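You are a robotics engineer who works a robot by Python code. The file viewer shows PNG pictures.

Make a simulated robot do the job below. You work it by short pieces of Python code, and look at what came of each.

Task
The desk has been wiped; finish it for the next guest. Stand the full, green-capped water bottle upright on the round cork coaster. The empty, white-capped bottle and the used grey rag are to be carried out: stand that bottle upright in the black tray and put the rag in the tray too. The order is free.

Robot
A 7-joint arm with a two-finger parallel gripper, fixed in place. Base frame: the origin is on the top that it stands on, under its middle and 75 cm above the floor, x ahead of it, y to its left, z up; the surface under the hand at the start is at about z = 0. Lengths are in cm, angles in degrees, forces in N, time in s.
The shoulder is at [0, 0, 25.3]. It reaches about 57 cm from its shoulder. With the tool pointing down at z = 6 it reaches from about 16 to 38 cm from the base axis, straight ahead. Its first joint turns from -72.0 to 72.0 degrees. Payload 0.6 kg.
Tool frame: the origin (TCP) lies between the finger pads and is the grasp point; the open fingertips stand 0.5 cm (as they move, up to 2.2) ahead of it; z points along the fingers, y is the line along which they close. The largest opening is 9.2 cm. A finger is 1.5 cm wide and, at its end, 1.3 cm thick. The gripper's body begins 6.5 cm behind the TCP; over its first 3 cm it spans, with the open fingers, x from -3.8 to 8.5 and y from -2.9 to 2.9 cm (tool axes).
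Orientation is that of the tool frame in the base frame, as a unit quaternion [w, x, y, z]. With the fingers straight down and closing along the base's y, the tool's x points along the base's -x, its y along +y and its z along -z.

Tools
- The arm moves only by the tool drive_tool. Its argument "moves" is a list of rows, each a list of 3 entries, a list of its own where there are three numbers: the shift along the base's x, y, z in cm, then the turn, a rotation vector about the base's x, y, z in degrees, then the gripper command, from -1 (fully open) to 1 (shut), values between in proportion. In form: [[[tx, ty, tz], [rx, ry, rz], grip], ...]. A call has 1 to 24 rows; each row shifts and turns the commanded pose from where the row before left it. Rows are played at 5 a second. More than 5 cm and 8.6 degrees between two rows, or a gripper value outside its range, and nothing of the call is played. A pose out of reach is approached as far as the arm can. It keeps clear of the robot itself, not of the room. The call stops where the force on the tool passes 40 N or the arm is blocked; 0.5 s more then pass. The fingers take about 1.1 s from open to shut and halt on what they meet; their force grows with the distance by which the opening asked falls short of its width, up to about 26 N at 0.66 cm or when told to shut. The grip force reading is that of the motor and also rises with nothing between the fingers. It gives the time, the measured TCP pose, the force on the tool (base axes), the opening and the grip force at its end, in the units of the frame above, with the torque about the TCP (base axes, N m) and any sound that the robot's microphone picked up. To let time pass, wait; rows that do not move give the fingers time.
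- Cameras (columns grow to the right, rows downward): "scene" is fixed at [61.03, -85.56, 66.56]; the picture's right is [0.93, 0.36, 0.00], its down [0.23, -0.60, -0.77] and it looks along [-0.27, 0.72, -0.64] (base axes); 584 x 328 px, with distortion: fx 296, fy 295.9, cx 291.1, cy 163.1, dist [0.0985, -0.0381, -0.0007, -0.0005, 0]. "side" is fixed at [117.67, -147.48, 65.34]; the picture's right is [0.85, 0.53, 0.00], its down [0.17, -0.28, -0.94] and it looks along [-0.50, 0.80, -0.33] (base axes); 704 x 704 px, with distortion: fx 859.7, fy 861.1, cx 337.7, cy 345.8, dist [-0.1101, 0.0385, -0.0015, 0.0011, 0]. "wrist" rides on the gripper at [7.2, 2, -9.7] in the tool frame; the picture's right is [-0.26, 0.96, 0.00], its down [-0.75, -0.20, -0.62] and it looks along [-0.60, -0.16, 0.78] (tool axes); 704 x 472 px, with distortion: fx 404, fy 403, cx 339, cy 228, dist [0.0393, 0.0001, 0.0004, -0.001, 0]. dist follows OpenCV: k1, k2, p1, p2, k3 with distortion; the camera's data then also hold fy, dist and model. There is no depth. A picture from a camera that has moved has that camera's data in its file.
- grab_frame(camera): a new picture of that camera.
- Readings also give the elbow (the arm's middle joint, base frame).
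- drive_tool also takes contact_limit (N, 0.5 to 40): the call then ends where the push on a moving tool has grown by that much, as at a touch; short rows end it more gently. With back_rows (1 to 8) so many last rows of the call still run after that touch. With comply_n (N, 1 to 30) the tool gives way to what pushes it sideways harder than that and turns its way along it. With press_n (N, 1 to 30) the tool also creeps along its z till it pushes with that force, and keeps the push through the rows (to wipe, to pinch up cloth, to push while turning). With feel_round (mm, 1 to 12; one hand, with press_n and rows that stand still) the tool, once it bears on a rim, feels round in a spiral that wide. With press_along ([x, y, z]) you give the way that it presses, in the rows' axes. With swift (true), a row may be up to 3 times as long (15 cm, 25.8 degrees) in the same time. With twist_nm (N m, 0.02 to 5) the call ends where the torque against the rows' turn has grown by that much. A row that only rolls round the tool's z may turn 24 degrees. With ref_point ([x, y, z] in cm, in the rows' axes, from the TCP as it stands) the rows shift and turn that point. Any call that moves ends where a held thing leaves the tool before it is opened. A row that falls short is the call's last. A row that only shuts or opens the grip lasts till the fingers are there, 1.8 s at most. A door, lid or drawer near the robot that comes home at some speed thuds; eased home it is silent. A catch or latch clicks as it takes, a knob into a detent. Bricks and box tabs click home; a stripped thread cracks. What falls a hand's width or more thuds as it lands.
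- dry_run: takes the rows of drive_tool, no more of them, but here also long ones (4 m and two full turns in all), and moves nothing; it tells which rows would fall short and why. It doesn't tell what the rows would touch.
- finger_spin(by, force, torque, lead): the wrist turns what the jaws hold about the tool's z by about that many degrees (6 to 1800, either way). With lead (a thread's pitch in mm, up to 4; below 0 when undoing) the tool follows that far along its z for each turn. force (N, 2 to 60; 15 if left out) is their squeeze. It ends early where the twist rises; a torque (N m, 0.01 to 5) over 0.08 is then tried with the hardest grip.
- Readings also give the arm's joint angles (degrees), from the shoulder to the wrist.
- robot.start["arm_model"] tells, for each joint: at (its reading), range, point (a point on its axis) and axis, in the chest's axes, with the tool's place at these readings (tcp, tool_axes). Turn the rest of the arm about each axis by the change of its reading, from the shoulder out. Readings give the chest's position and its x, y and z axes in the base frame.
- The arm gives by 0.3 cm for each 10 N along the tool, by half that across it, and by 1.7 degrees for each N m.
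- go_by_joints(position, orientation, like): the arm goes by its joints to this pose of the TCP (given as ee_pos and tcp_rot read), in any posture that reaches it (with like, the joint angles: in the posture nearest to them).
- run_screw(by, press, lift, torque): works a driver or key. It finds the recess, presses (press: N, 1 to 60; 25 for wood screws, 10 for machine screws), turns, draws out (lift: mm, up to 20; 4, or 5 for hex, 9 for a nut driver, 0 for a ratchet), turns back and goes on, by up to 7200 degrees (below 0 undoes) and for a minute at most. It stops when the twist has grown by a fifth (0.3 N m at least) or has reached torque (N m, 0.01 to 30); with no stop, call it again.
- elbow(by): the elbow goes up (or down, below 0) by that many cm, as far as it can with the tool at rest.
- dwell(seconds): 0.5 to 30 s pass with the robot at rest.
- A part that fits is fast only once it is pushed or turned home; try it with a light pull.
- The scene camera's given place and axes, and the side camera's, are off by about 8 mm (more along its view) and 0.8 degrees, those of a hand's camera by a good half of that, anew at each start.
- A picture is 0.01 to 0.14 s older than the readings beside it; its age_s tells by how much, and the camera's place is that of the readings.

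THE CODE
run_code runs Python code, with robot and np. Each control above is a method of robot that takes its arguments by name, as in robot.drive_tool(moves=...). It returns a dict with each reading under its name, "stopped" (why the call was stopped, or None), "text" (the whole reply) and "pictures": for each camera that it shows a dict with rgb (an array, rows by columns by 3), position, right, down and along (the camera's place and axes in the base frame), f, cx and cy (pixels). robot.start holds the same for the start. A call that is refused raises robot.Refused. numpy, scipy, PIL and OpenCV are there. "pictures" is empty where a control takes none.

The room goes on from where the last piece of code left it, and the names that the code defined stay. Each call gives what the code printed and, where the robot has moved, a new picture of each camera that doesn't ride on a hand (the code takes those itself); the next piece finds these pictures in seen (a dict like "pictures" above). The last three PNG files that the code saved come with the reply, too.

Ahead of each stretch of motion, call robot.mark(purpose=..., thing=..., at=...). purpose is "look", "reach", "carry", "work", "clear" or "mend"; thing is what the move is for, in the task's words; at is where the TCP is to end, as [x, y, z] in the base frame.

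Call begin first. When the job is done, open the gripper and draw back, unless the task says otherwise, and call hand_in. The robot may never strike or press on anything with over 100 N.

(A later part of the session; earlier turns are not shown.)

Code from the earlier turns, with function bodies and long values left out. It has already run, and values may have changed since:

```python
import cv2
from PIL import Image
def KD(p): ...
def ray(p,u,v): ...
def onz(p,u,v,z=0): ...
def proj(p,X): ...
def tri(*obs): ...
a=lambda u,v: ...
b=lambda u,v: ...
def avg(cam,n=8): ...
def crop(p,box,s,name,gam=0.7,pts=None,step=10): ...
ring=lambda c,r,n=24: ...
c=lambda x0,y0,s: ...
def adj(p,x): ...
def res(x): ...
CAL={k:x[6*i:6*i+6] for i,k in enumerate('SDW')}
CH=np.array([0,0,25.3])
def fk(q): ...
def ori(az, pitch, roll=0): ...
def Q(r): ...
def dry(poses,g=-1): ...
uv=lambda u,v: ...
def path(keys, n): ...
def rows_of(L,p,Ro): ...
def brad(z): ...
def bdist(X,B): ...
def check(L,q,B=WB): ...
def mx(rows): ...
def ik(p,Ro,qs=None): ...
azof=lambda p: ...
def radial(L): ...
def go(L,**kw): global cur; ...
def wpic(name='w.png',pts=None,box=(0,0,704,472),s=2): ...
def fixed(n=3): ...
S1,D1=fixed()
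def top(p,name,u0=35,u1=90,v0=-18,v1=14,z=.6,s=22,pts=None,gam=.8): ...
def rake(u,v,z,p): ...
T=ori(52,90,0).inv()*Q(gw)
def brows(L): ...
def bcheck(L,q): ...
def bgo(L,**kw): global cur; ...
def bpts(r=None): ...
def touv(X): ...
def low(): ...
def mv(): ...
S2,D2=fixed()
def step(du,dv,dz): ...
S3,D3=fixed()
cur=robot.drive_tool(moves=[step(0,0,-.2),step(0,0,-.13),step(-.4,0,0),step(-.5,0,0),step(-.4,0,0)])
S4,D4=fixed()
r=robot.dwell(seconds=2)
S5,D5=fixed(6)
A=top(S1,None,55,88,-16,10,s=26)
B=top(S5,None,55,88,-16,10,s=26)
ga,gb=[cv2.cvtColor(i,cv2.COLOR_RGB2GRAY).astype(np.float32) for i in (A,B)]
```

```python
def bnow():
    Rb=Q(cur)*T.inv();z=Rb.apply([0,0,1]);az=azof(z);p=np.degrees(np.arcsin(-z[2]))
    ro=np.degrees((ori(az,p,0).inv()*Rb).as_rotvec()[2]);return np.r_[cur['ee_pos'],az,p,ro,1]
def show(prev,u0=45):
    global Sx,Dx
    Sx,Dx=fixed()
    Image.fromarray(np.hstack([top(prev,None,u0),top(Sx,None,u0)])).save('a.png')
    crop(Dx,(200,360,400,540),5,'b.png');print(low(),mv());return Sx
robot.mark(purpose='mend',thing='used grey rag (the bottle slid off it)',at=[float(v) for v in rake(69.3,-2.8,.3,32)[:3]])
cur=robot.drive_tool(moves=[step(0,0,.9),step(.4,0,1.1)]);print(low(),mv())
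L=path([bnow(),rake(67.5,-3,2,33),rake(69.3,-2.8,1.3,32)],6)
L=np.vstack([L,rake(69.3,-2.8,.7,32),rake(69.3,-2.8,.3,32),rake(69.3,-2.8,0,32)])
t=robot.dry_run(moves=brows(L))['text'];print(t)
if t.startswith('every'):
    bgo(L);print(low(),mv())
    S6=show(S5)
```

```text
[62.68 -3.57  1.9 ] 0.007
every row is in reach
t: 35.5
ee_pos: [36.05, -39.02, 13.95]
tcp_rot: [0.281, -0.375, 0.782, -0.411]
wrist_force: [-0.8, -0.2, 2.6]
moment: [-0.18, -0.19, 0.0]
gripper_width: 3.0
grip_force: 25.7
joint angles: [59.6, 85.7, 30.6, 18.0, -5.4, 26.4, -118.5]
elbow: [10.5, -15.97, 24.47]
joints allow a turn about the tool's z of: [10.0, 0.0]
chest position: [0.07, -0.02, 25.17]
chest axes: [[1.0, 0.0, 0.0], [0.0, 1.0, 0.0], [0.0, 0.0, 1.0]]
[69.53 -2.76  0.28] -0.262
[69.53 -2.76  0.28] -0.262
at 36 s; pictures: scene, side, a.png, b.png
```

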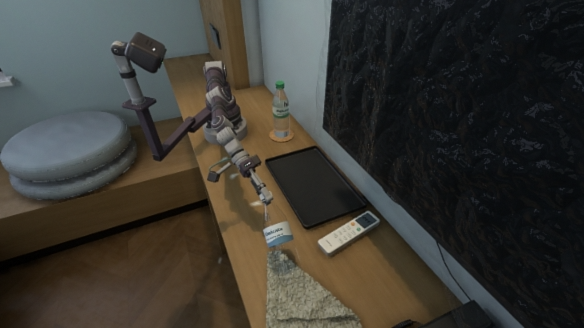

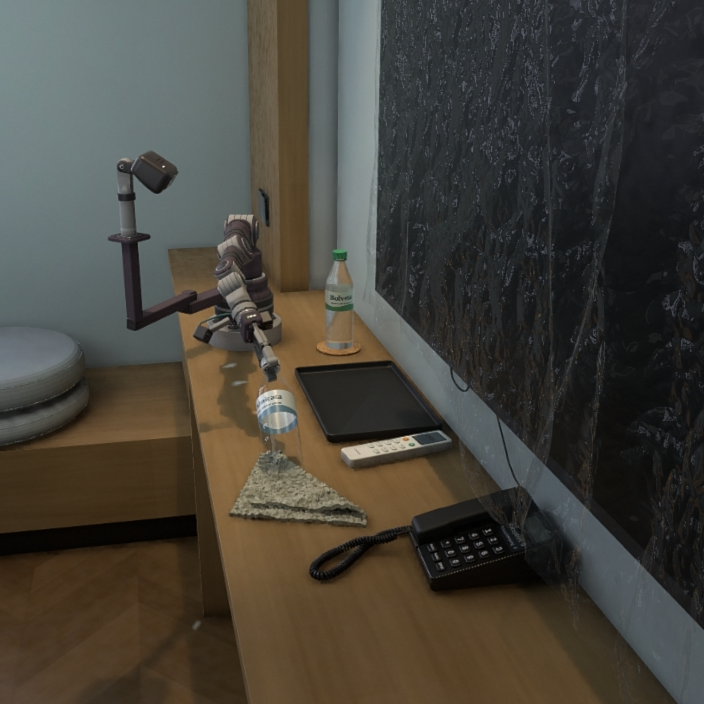

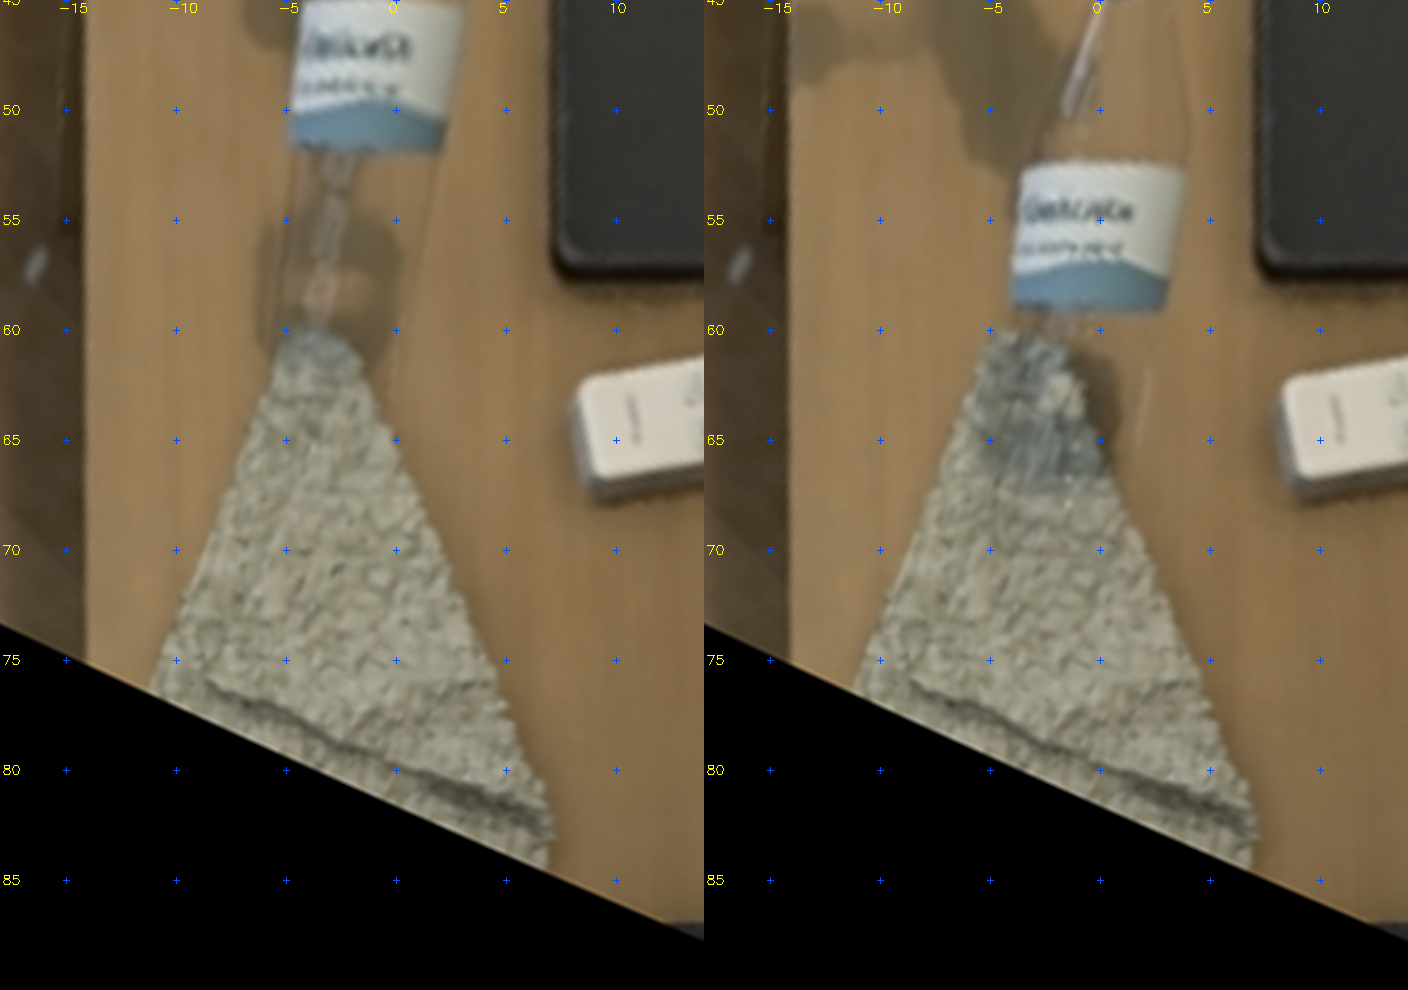

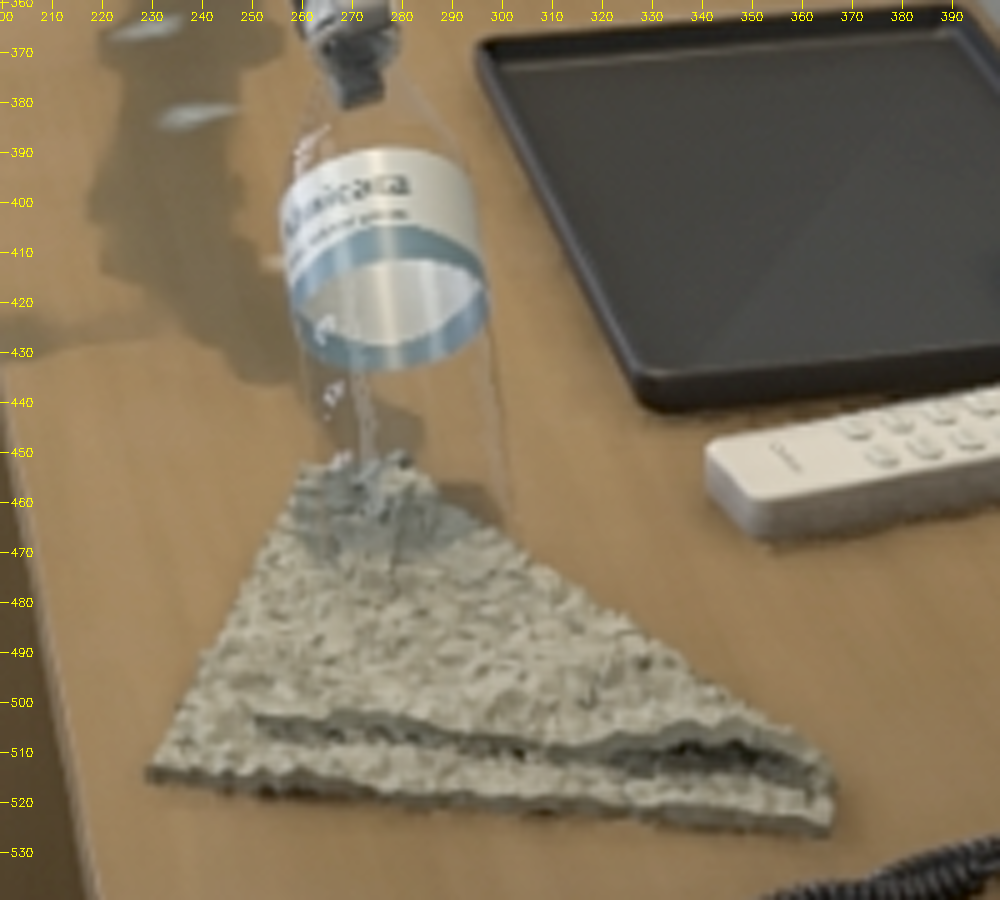

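```python
robot.mark(purpose='work',thing='used grey rag (drawn near with the empty bottle)',at=[float(v) for v in rake(58.3,-2.8,.2,32)[:3]])
cur=robot.drive_tool(moves=[step(0,0,-.3),step(-1.5,0,0),step(-4.8,0,0),step(-4.7,0,0)]);print(cur['text'])
S7=show(S6)
W7=wpic(box=(200,0,500,300))
```

```text
t: 37.1
ee_pos: [28.38, -31.24, 13.55]
tcp_rot: [0.28, -0.376, 0.784, -0.408]
wrist_force: [-0.6, -0.4, 0.8]
moment: [-0.09, -0.07, -0.01]
gripper_width: 3.0
grip_force: 26.0
joint angles: [68.2, 46.3, 7.7, 100.4, -25.8, -17.2, -112.5]
elbow: [5.99, -14.16, 36.84]
joints allow a turn about the tool's z of: [280.0, -70.0]
chest position: [0.07, -0.02, 25.17]
chest axes: [[1.0, 0.0, 0.0], [0.0, 1.0, 0.0], [0.0, 0.0, 1.0]]
[58.5  -2.68 -0.24] -0.113
at 37 s; pictures: scene, side, a.png, b.png, w.png
```

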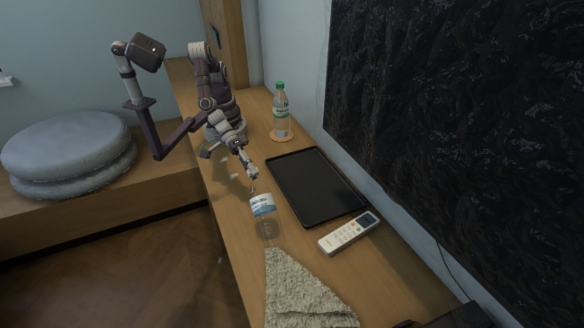

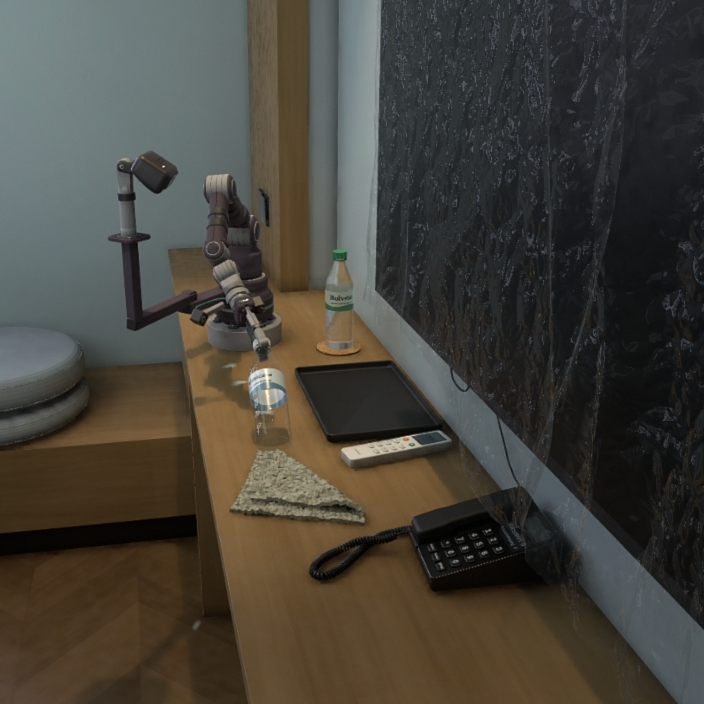

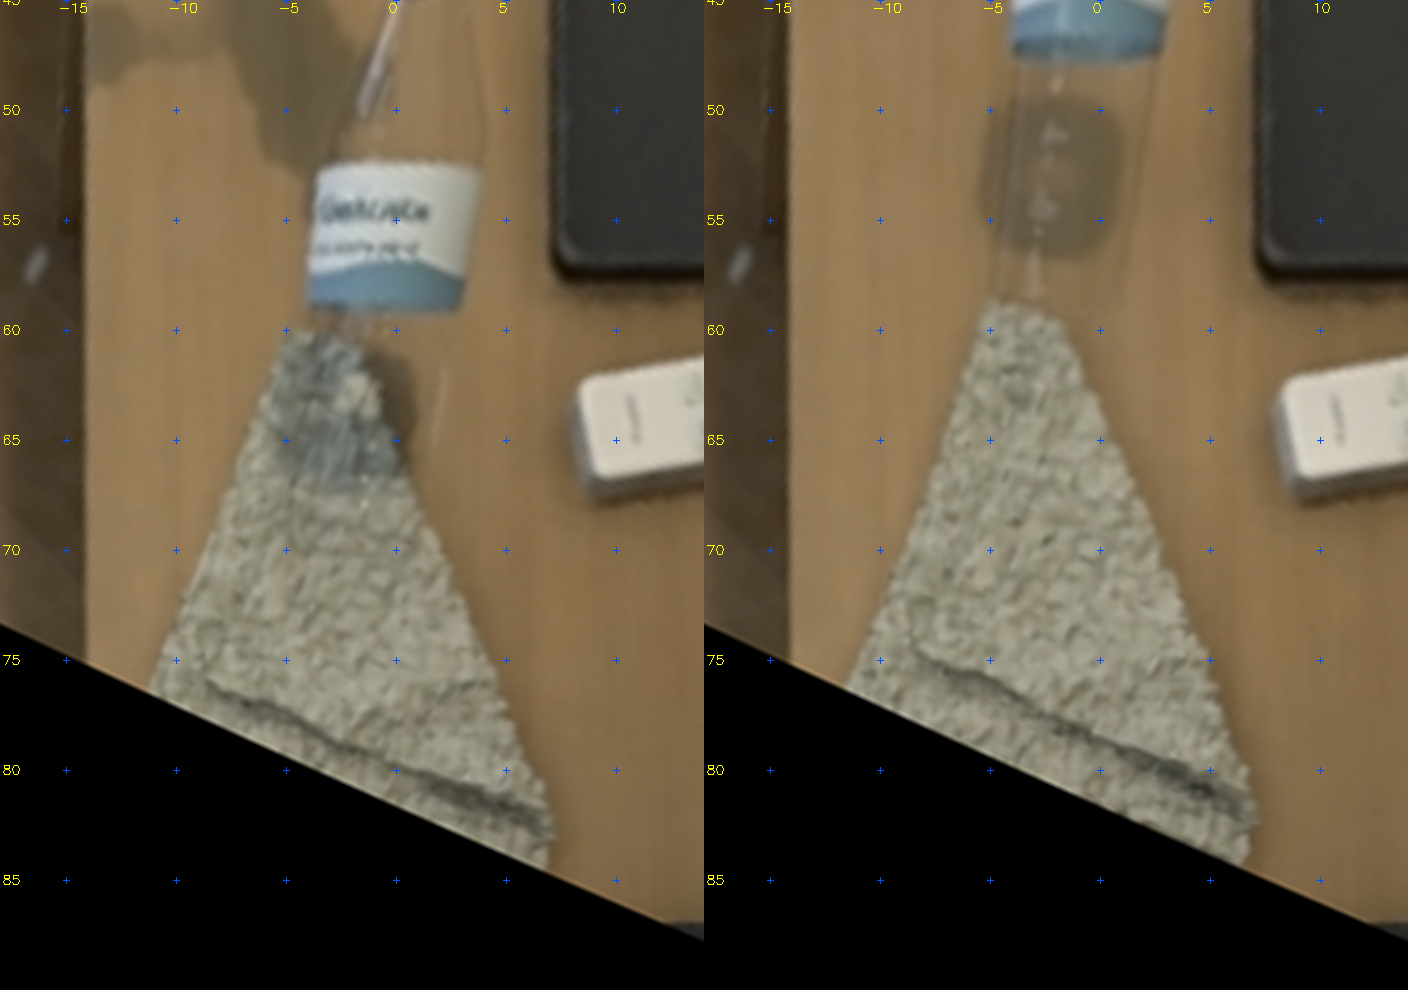

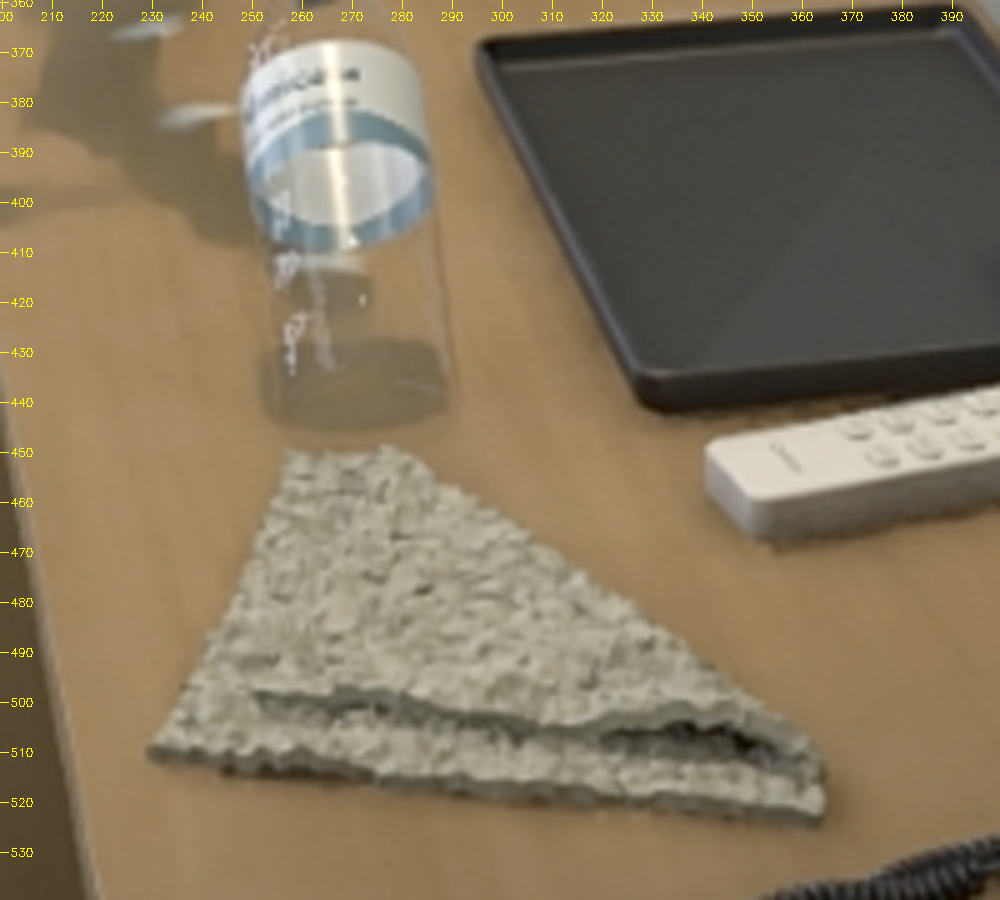

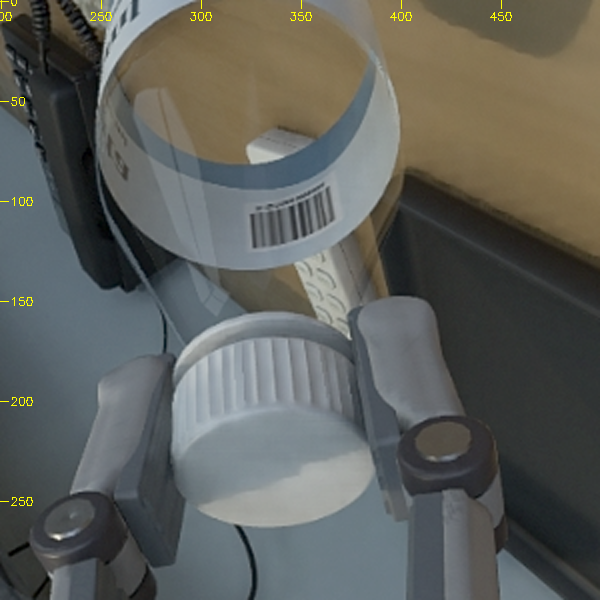

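```python
cmd=rake(69.3,-2.8,0,32);cmd[:3]+=np.r_[uv(-11,0),-.3]
def cgo(L,quiet=False,**kw):
    global cur,cmd
    L=np.array(L);rows=rows_of(L,cmd[:3],ori(*cmd[3:6]))
    t=robot.dry_run(moves=rows)['text']
    if not t.startswith('every'): raise Exception(t)
    cur=robot.drive_tool(moves=rows,**kw);cmd=L[-1].copy() if cur['stopped'] is None else bnow()
    print(cur['t'],cur['stopped'],low(),mv(),cur['wrist_force'],cur['gripper_width'],cur['joint angles'])
robot.mark(purpose='work',thing='used grey rag (drawn near with the empty bottle)',at=[float(v) for v in rake(59,-3,.2,43)[:3]])
L=path([cmd,rake(59.5,-2.8,2,32),rake(67,-2.6,2,32),rake(69,-2.6,.7,32)],9)
cgo(np.vstack([L,rake(69,-2.6,0,32),rake(69,-2.6,-.6,32)]))
cgo([rake(67.5,-2.6,-.6,33.5),rake(63,-2.8,-.6,38.5),rake(59,-3,-.6,43)])
S8=show(S7)
W7=wpic(box=(200,0,500,300))
```

```text
40.0 None [69.51 -2.48 -0.21] -0.587 [-0.7, 1.1, 4.2] 3.0 [58.2, 88.0, 14.3, 14.0, -17.4, 24.1, -101.3]
41.2 None [59.33 -3.17 -0.2 ] -0.46 [-0.2, -0.9, 3.4] 3.0 [50.0, 51.0, -19.1, 70.5, -35.4, 7.7, -82.7]
[59.33 -3.17 -0.2 ] -0.46
at 41 s; pictures: scene, side, a.png, b.png, w.png
```

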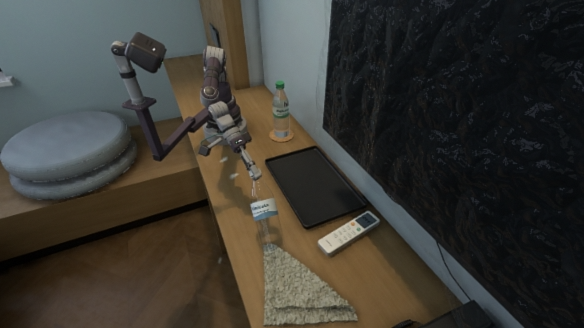

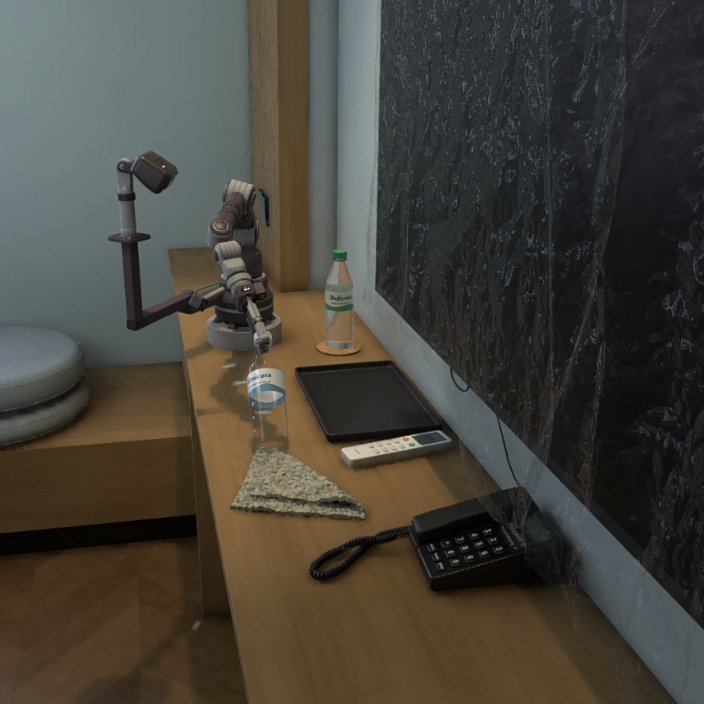

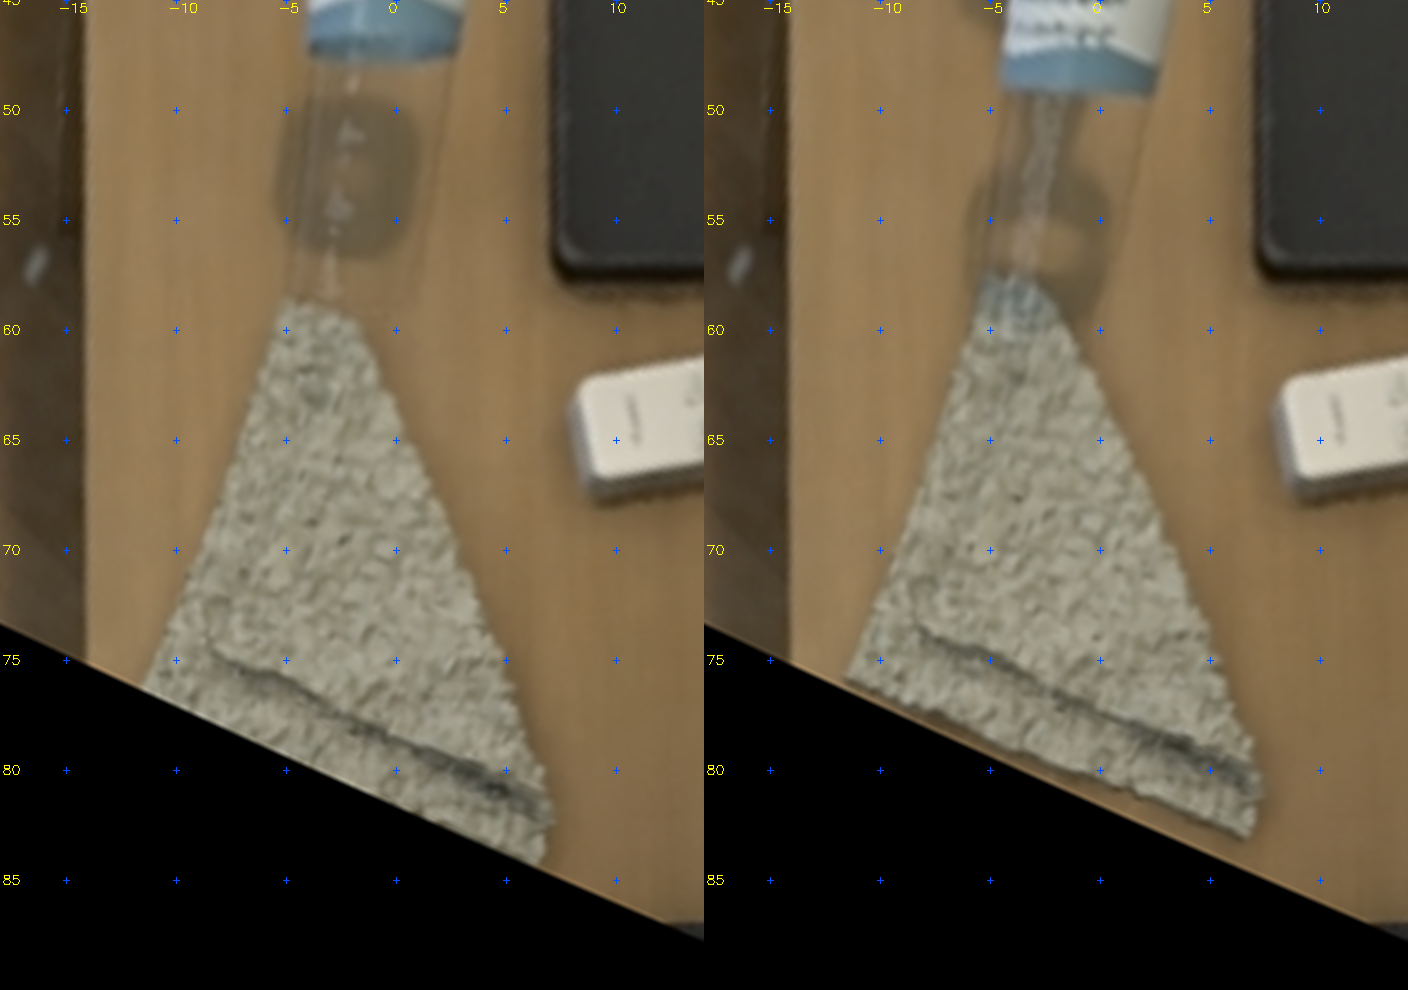

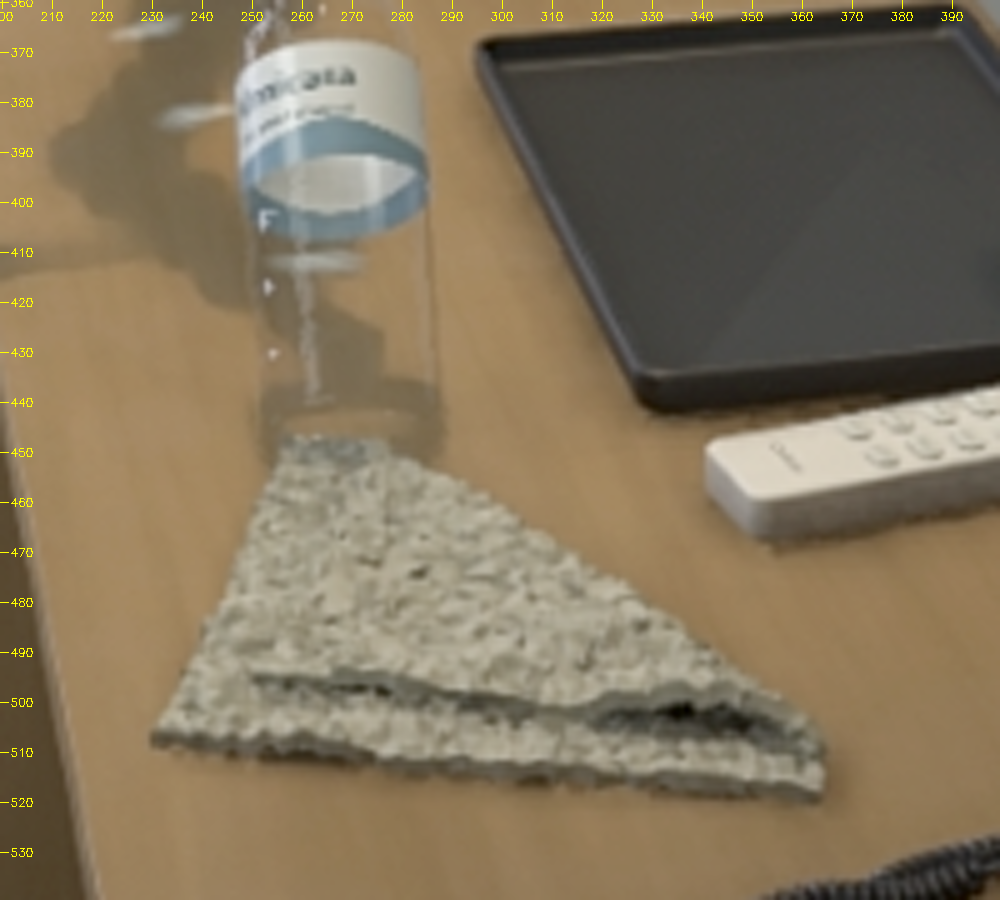

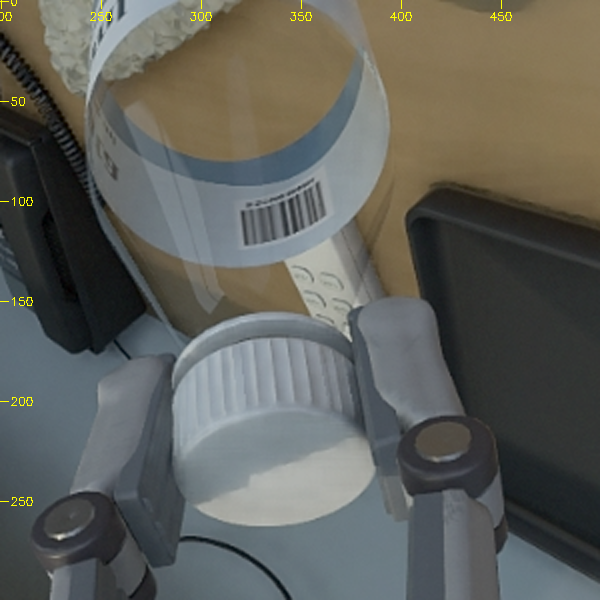

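```python
def wd(k): return np.linalg.norm(k[:3]-(ori(*k[3:6])*T).apply([0,0,18.4])-CH)
def pmax(u,v,z,lim=37.7,cap=55):
    for p in np.arange(cap,17,-.25):
        if wd(rake(u,v,z,p))<=lim: return p
    return 18
print([(u,pmax(u,-2.5,0)) for u in (55,58,61,64,67,69,70,71,72,73)])
def shift(Sa,Sb,pts,m=6):
    A=top(Sa,None,30,90,-20,16,s=20);B=top(Sb,None,30,90,-20,16,s=20)
    ga,gb=[cv2.cvtColor(i,cv2.COLOR_RGB2GRAY).astype(np.float32) for i in (A,B)]
    for u,v in pts:
        i,j=int((u-30)*20),int((v+20)*20);h=60;M=m*20
        r=cv2.matchTemplate(gb[i-h-M:i+h+20,j-h-40:j+h+40],ga[i-h:i+h,j-h:j+h],cv2.TM_CCOEFF_NORMED);print('shift',u,v,(np.array(np.unravel_index(r.argmax(),r.shape))-[M,40])/20,round(float(r.max()),2))
robot.mark(purpose='work',thing='used grey rag (drawn near with the empty bottle)',at=[float(v) for v in rake(56,-3,.2,40)[:3]])
L=path([cmd,rake(59.8,-3,2,42),rake(69,-2.6,2,29),rake(71,-2.6,.8,26)],9)
cgo(np.vstack([L,rake(71,-2.6,.1,26),rake(70.9,-2.6,-.35,26)]+[rake(u,-2.6,-.35,26+(71-u)*1.5) for u in np.linspace(70.3,66.7,6)]))
S9=show(S8);shift(S8,S9,[(76,2),(76,-4)])
```

```text
[(55, np.float64(55.0)), (58, np.float64(52.0)), (61, np.float64(47.25)), (64, np.float64(42.0)), (67, np.float64(36.0)), (69, np.float64(31.0)), (70, np.float64(28.0)), (71, np.float64(24.25)), (72, np.float64(18.0)), (73, 18)]
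45.1 None [67.03 -2.6  -0.18] -0.502 [1.2, -1.0, 1.5] 3.0 [54.7, 69.0, -8.9, 49.7, -28.3, 1.7, -87.6]
[67.03 -2.6  -0.18] -0.502
shift 76 2 [-0.5  0.1] 0.93
shift 76 -4 [-0.75  0.2 ] 0.88
at 45 s; pictures: scene, side, a.png, b.png
```

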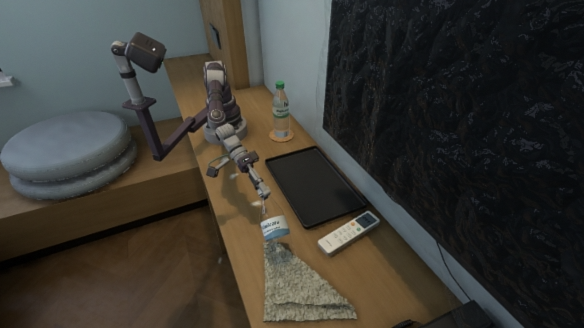

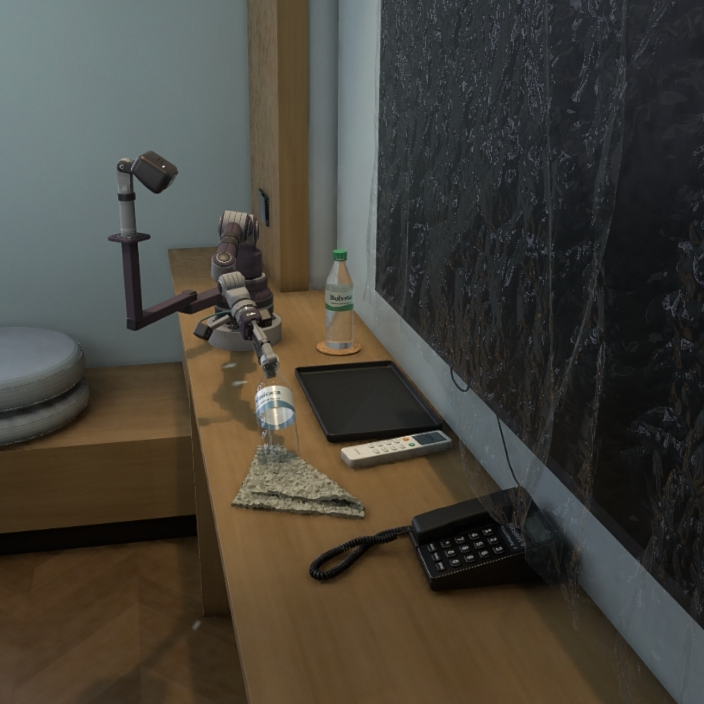

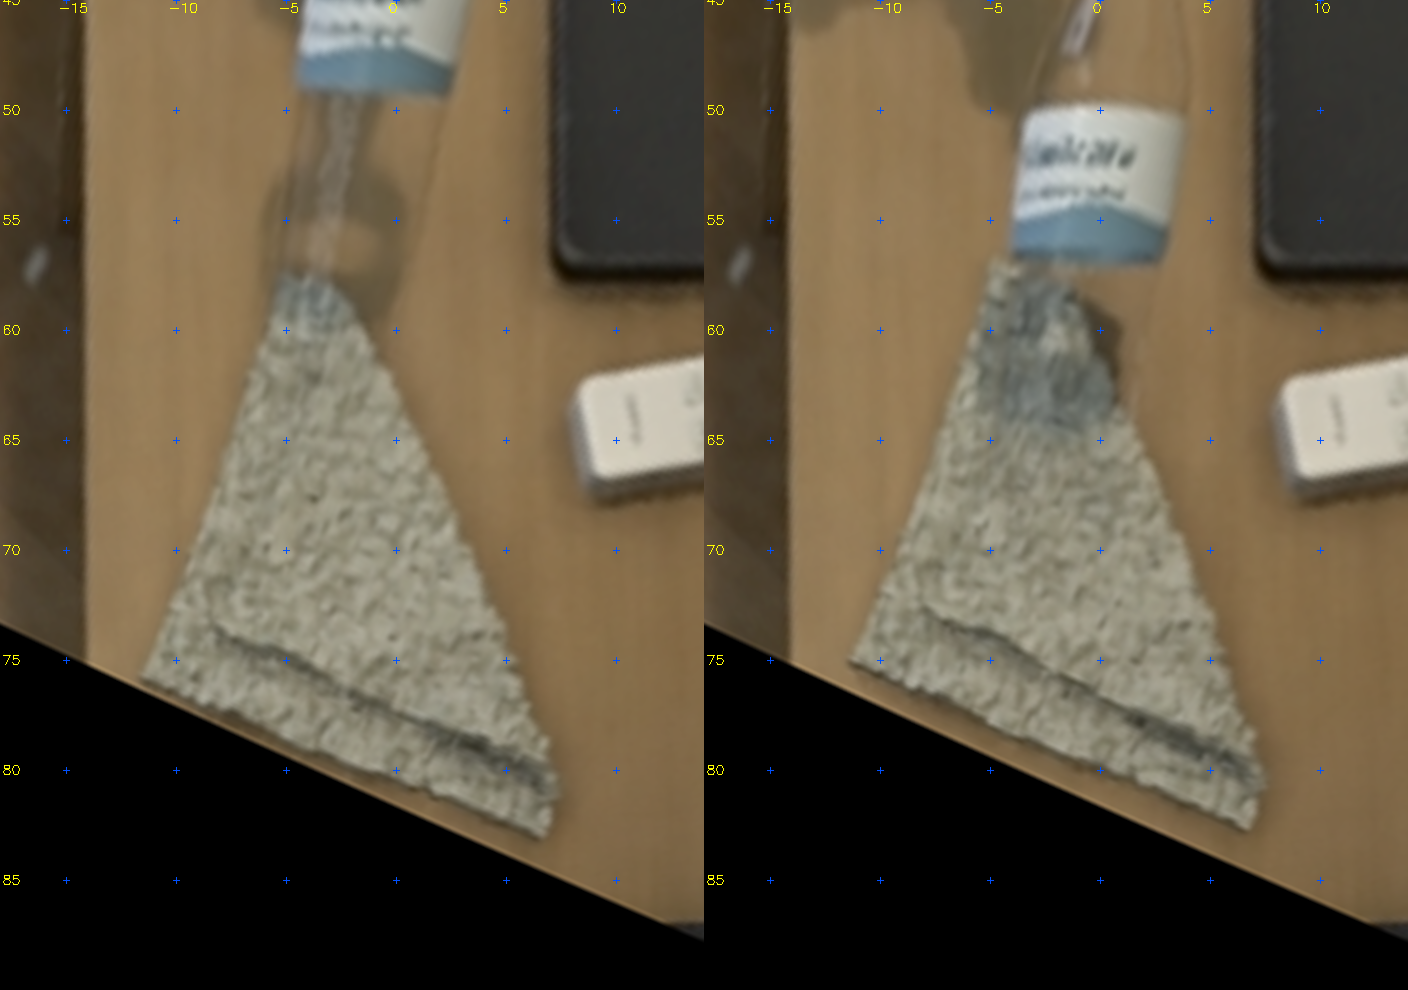

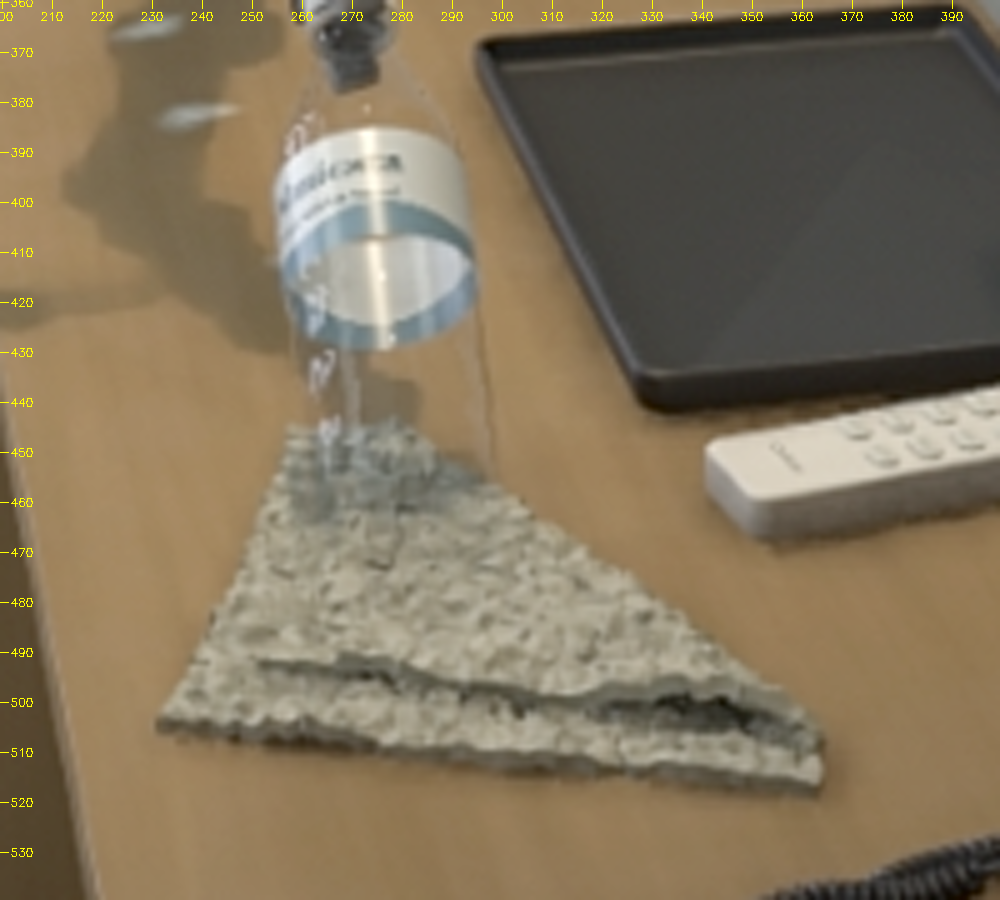

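```python
def sc(): return adj(avg('scene',2),CAL['S'])
Sp=S9
for u1 in (64.7,62.7,60.7,58.7,56.7):
    u0=u1+2;pa=cmd[4];pb=min(pmax(u1,-2.6,-.3,37.3),pa+6)
    cgo([rake(u0+(u1-u0)*f,-2.6,-.35,pa+(pb-pa)*f) for f in (1/3,2/3,1)])
    Sn=sc();shift(Sp,Sn,[(75,2),(73,-4)],3);Sp=Sn
S10=show(S9)
```

```text
46.3 None [65.07 -2.57 -0.07] -0.474 [0.7, -0.6, 3.0] 3.0 [55.6, 67.3, -7.8, 42.8, -29.5, 15.4, -83.0]
shift 75 2 [0. 0.] 0.99
shift 73 -4 [0. 0.] 0.99
47.4 None [63.21 -2.64 -0.09] -0.502 [0.1, -0.9, 2.7] 3.0 [57.6, 69.9, -3.0, 29.9, -29.8, 31.4, -79.8]
shift 75 2 [0. 0.] 0.98
shift 73 -4 [0. 0.] 0.99
48.5 None [61.19 -2.76 -0.12] -0.41 [0.5, -0.4, 1.8] 3.0 [58.0, 67.2, -2.3, 30.6, -30.7, 36.8, -78.3]
shift 75 2 [-0.1  0. ] 0.96
shift 73 -4 [-0.05  0.  ] 0.98
49.7 None [59.1  -2.43 -0.11] -0.361 [0.4, -0.7, 3.3] 3.0 [58.7, 66.1, -0.1, 28.8, -31.1, 43.6, -76.9]
shift 75 2 [-0.6  0. ] 0.94
shift 73 -4 [-0.65  0.05] 0.95
50.9 None [57.06 -2.66 -0.11] -0.205 [0.5, 0.3, 1.8] 3.0 [59.0, 63.1, 0.2, 31.0, -32.4, 47.3, -75.1]
shift 75 2 [0. 0.] 1.0
shift 73 -4 [0. 0.] 1.0
[57.06 -2.66 -0.11] -0.205
at 51 s; pictures: scene, side, a.png, b.png
```

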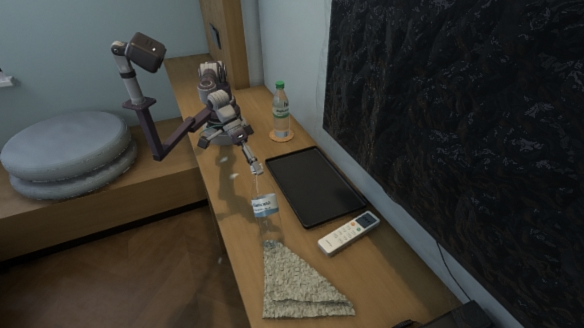

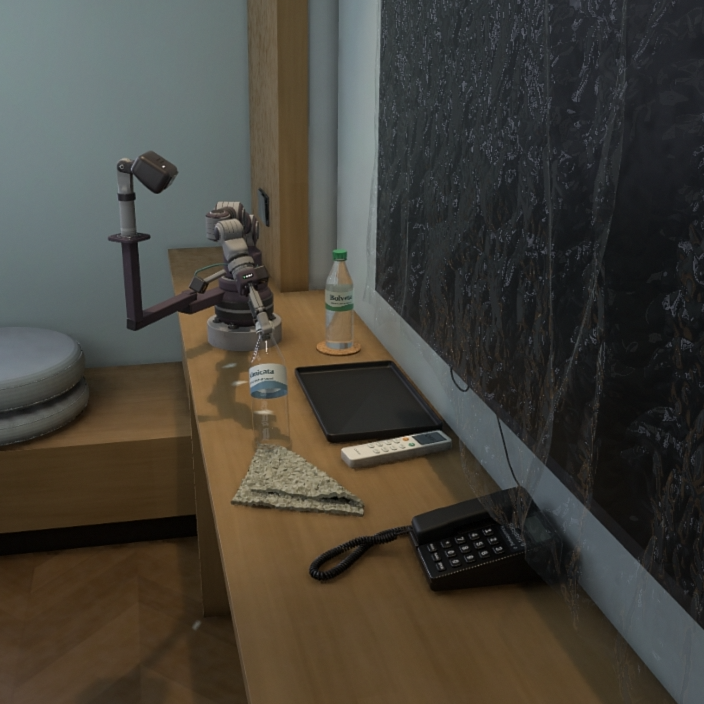

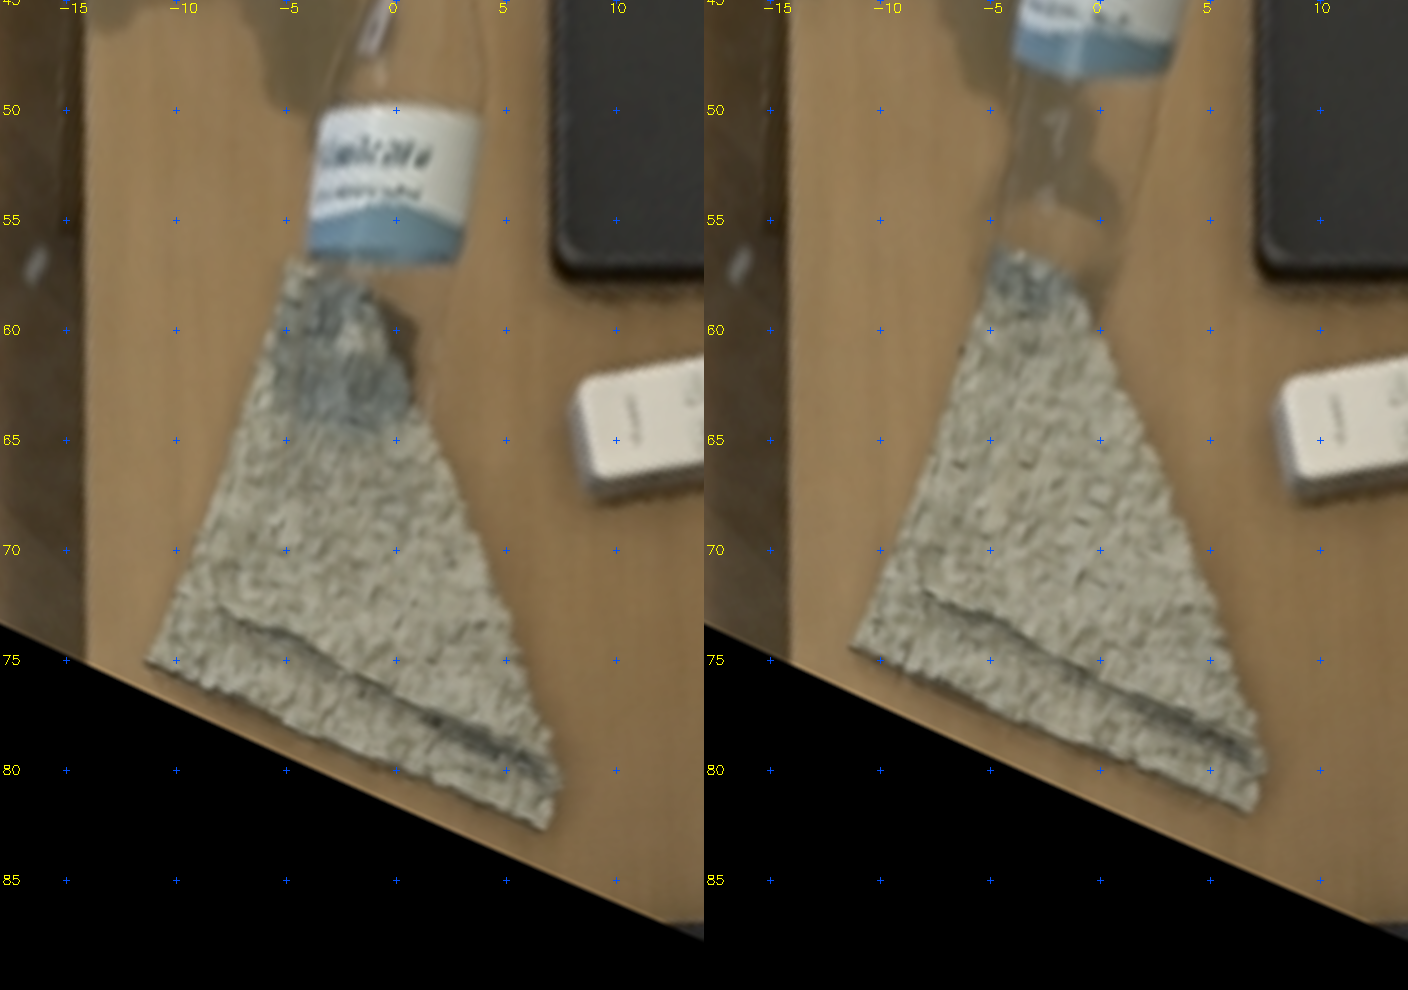

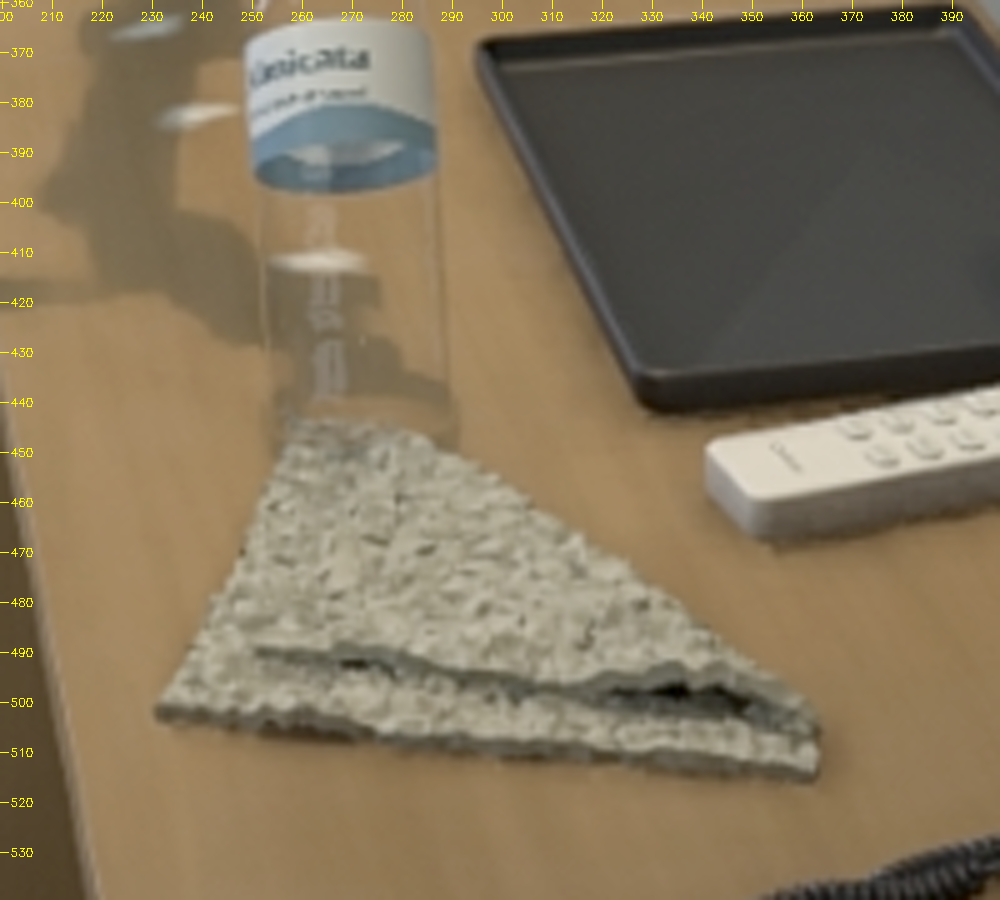

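```python
def back_to(u,v,z,lim=37.95):
    p=pmax(u,v,z,lim);l=low()
    L=path([cmd,rake(l[0]+.8,l[1],2,cmd[4]-1.5),rake(u-2,v,2.1,p+3),rake(u,v,.9,p)],10)
    return np.vstack([L,rake(u,v,(z+.9)/2,p),rake(u-.05,v,z,p)])
def pull(u0,v0,u1,v1,z,n,cap=50):
    f=(np.arange(1,n+1)/n)**1.3
    return np.array([rake(u,v,z,pmax(u,v,z,37.4,cap)) for u,v in zip(u0+(u1-u0)*f,v0+(v1-v0)*f)])
robot.mark(purpose='work',thing='used grey rag (drawn near with the empty bottle)',at=[float(v) for v in rake(57.5,-3,.2,50)[:3]])
Lb=back_to(71.2,-5.2,-.4);Lp=pull(70.8,-5.2,57.5,-3,-.4,9);Lp[0]=rake(70,-5.1,-.4,max(Lp[0][4],Lb[-1][4]))
print(Lb[-1],Lp[:,4])
cgo(np.vstack([Lb,Lp]))
S11=show(S10);shift(S10,S11,[(75,2),(72,-5)])
```

```text
[ 34.75 -40.23  10.88 -49.18  23.5  -90.     1.  ] [26.25 30.   33.5  37.   40.25 43.25 46.5  49.5  50.  ]
55.7 None [57.76 -3.1  -0.33] -0.283 [-0.2, -0.4, 1.9] 3.0 [54.1, 57.1, -16.5, 46.6, -41.0, 29.1, -70.1]
[57.76 -3.1  -0.33] -0.283
shift 75 2 [-0.75 -0.3 ] 0.89
shift 72 -5 [-1.25 -0.05] 0.81
at 56 s; pictures: scene, side, a.png, b.png
```

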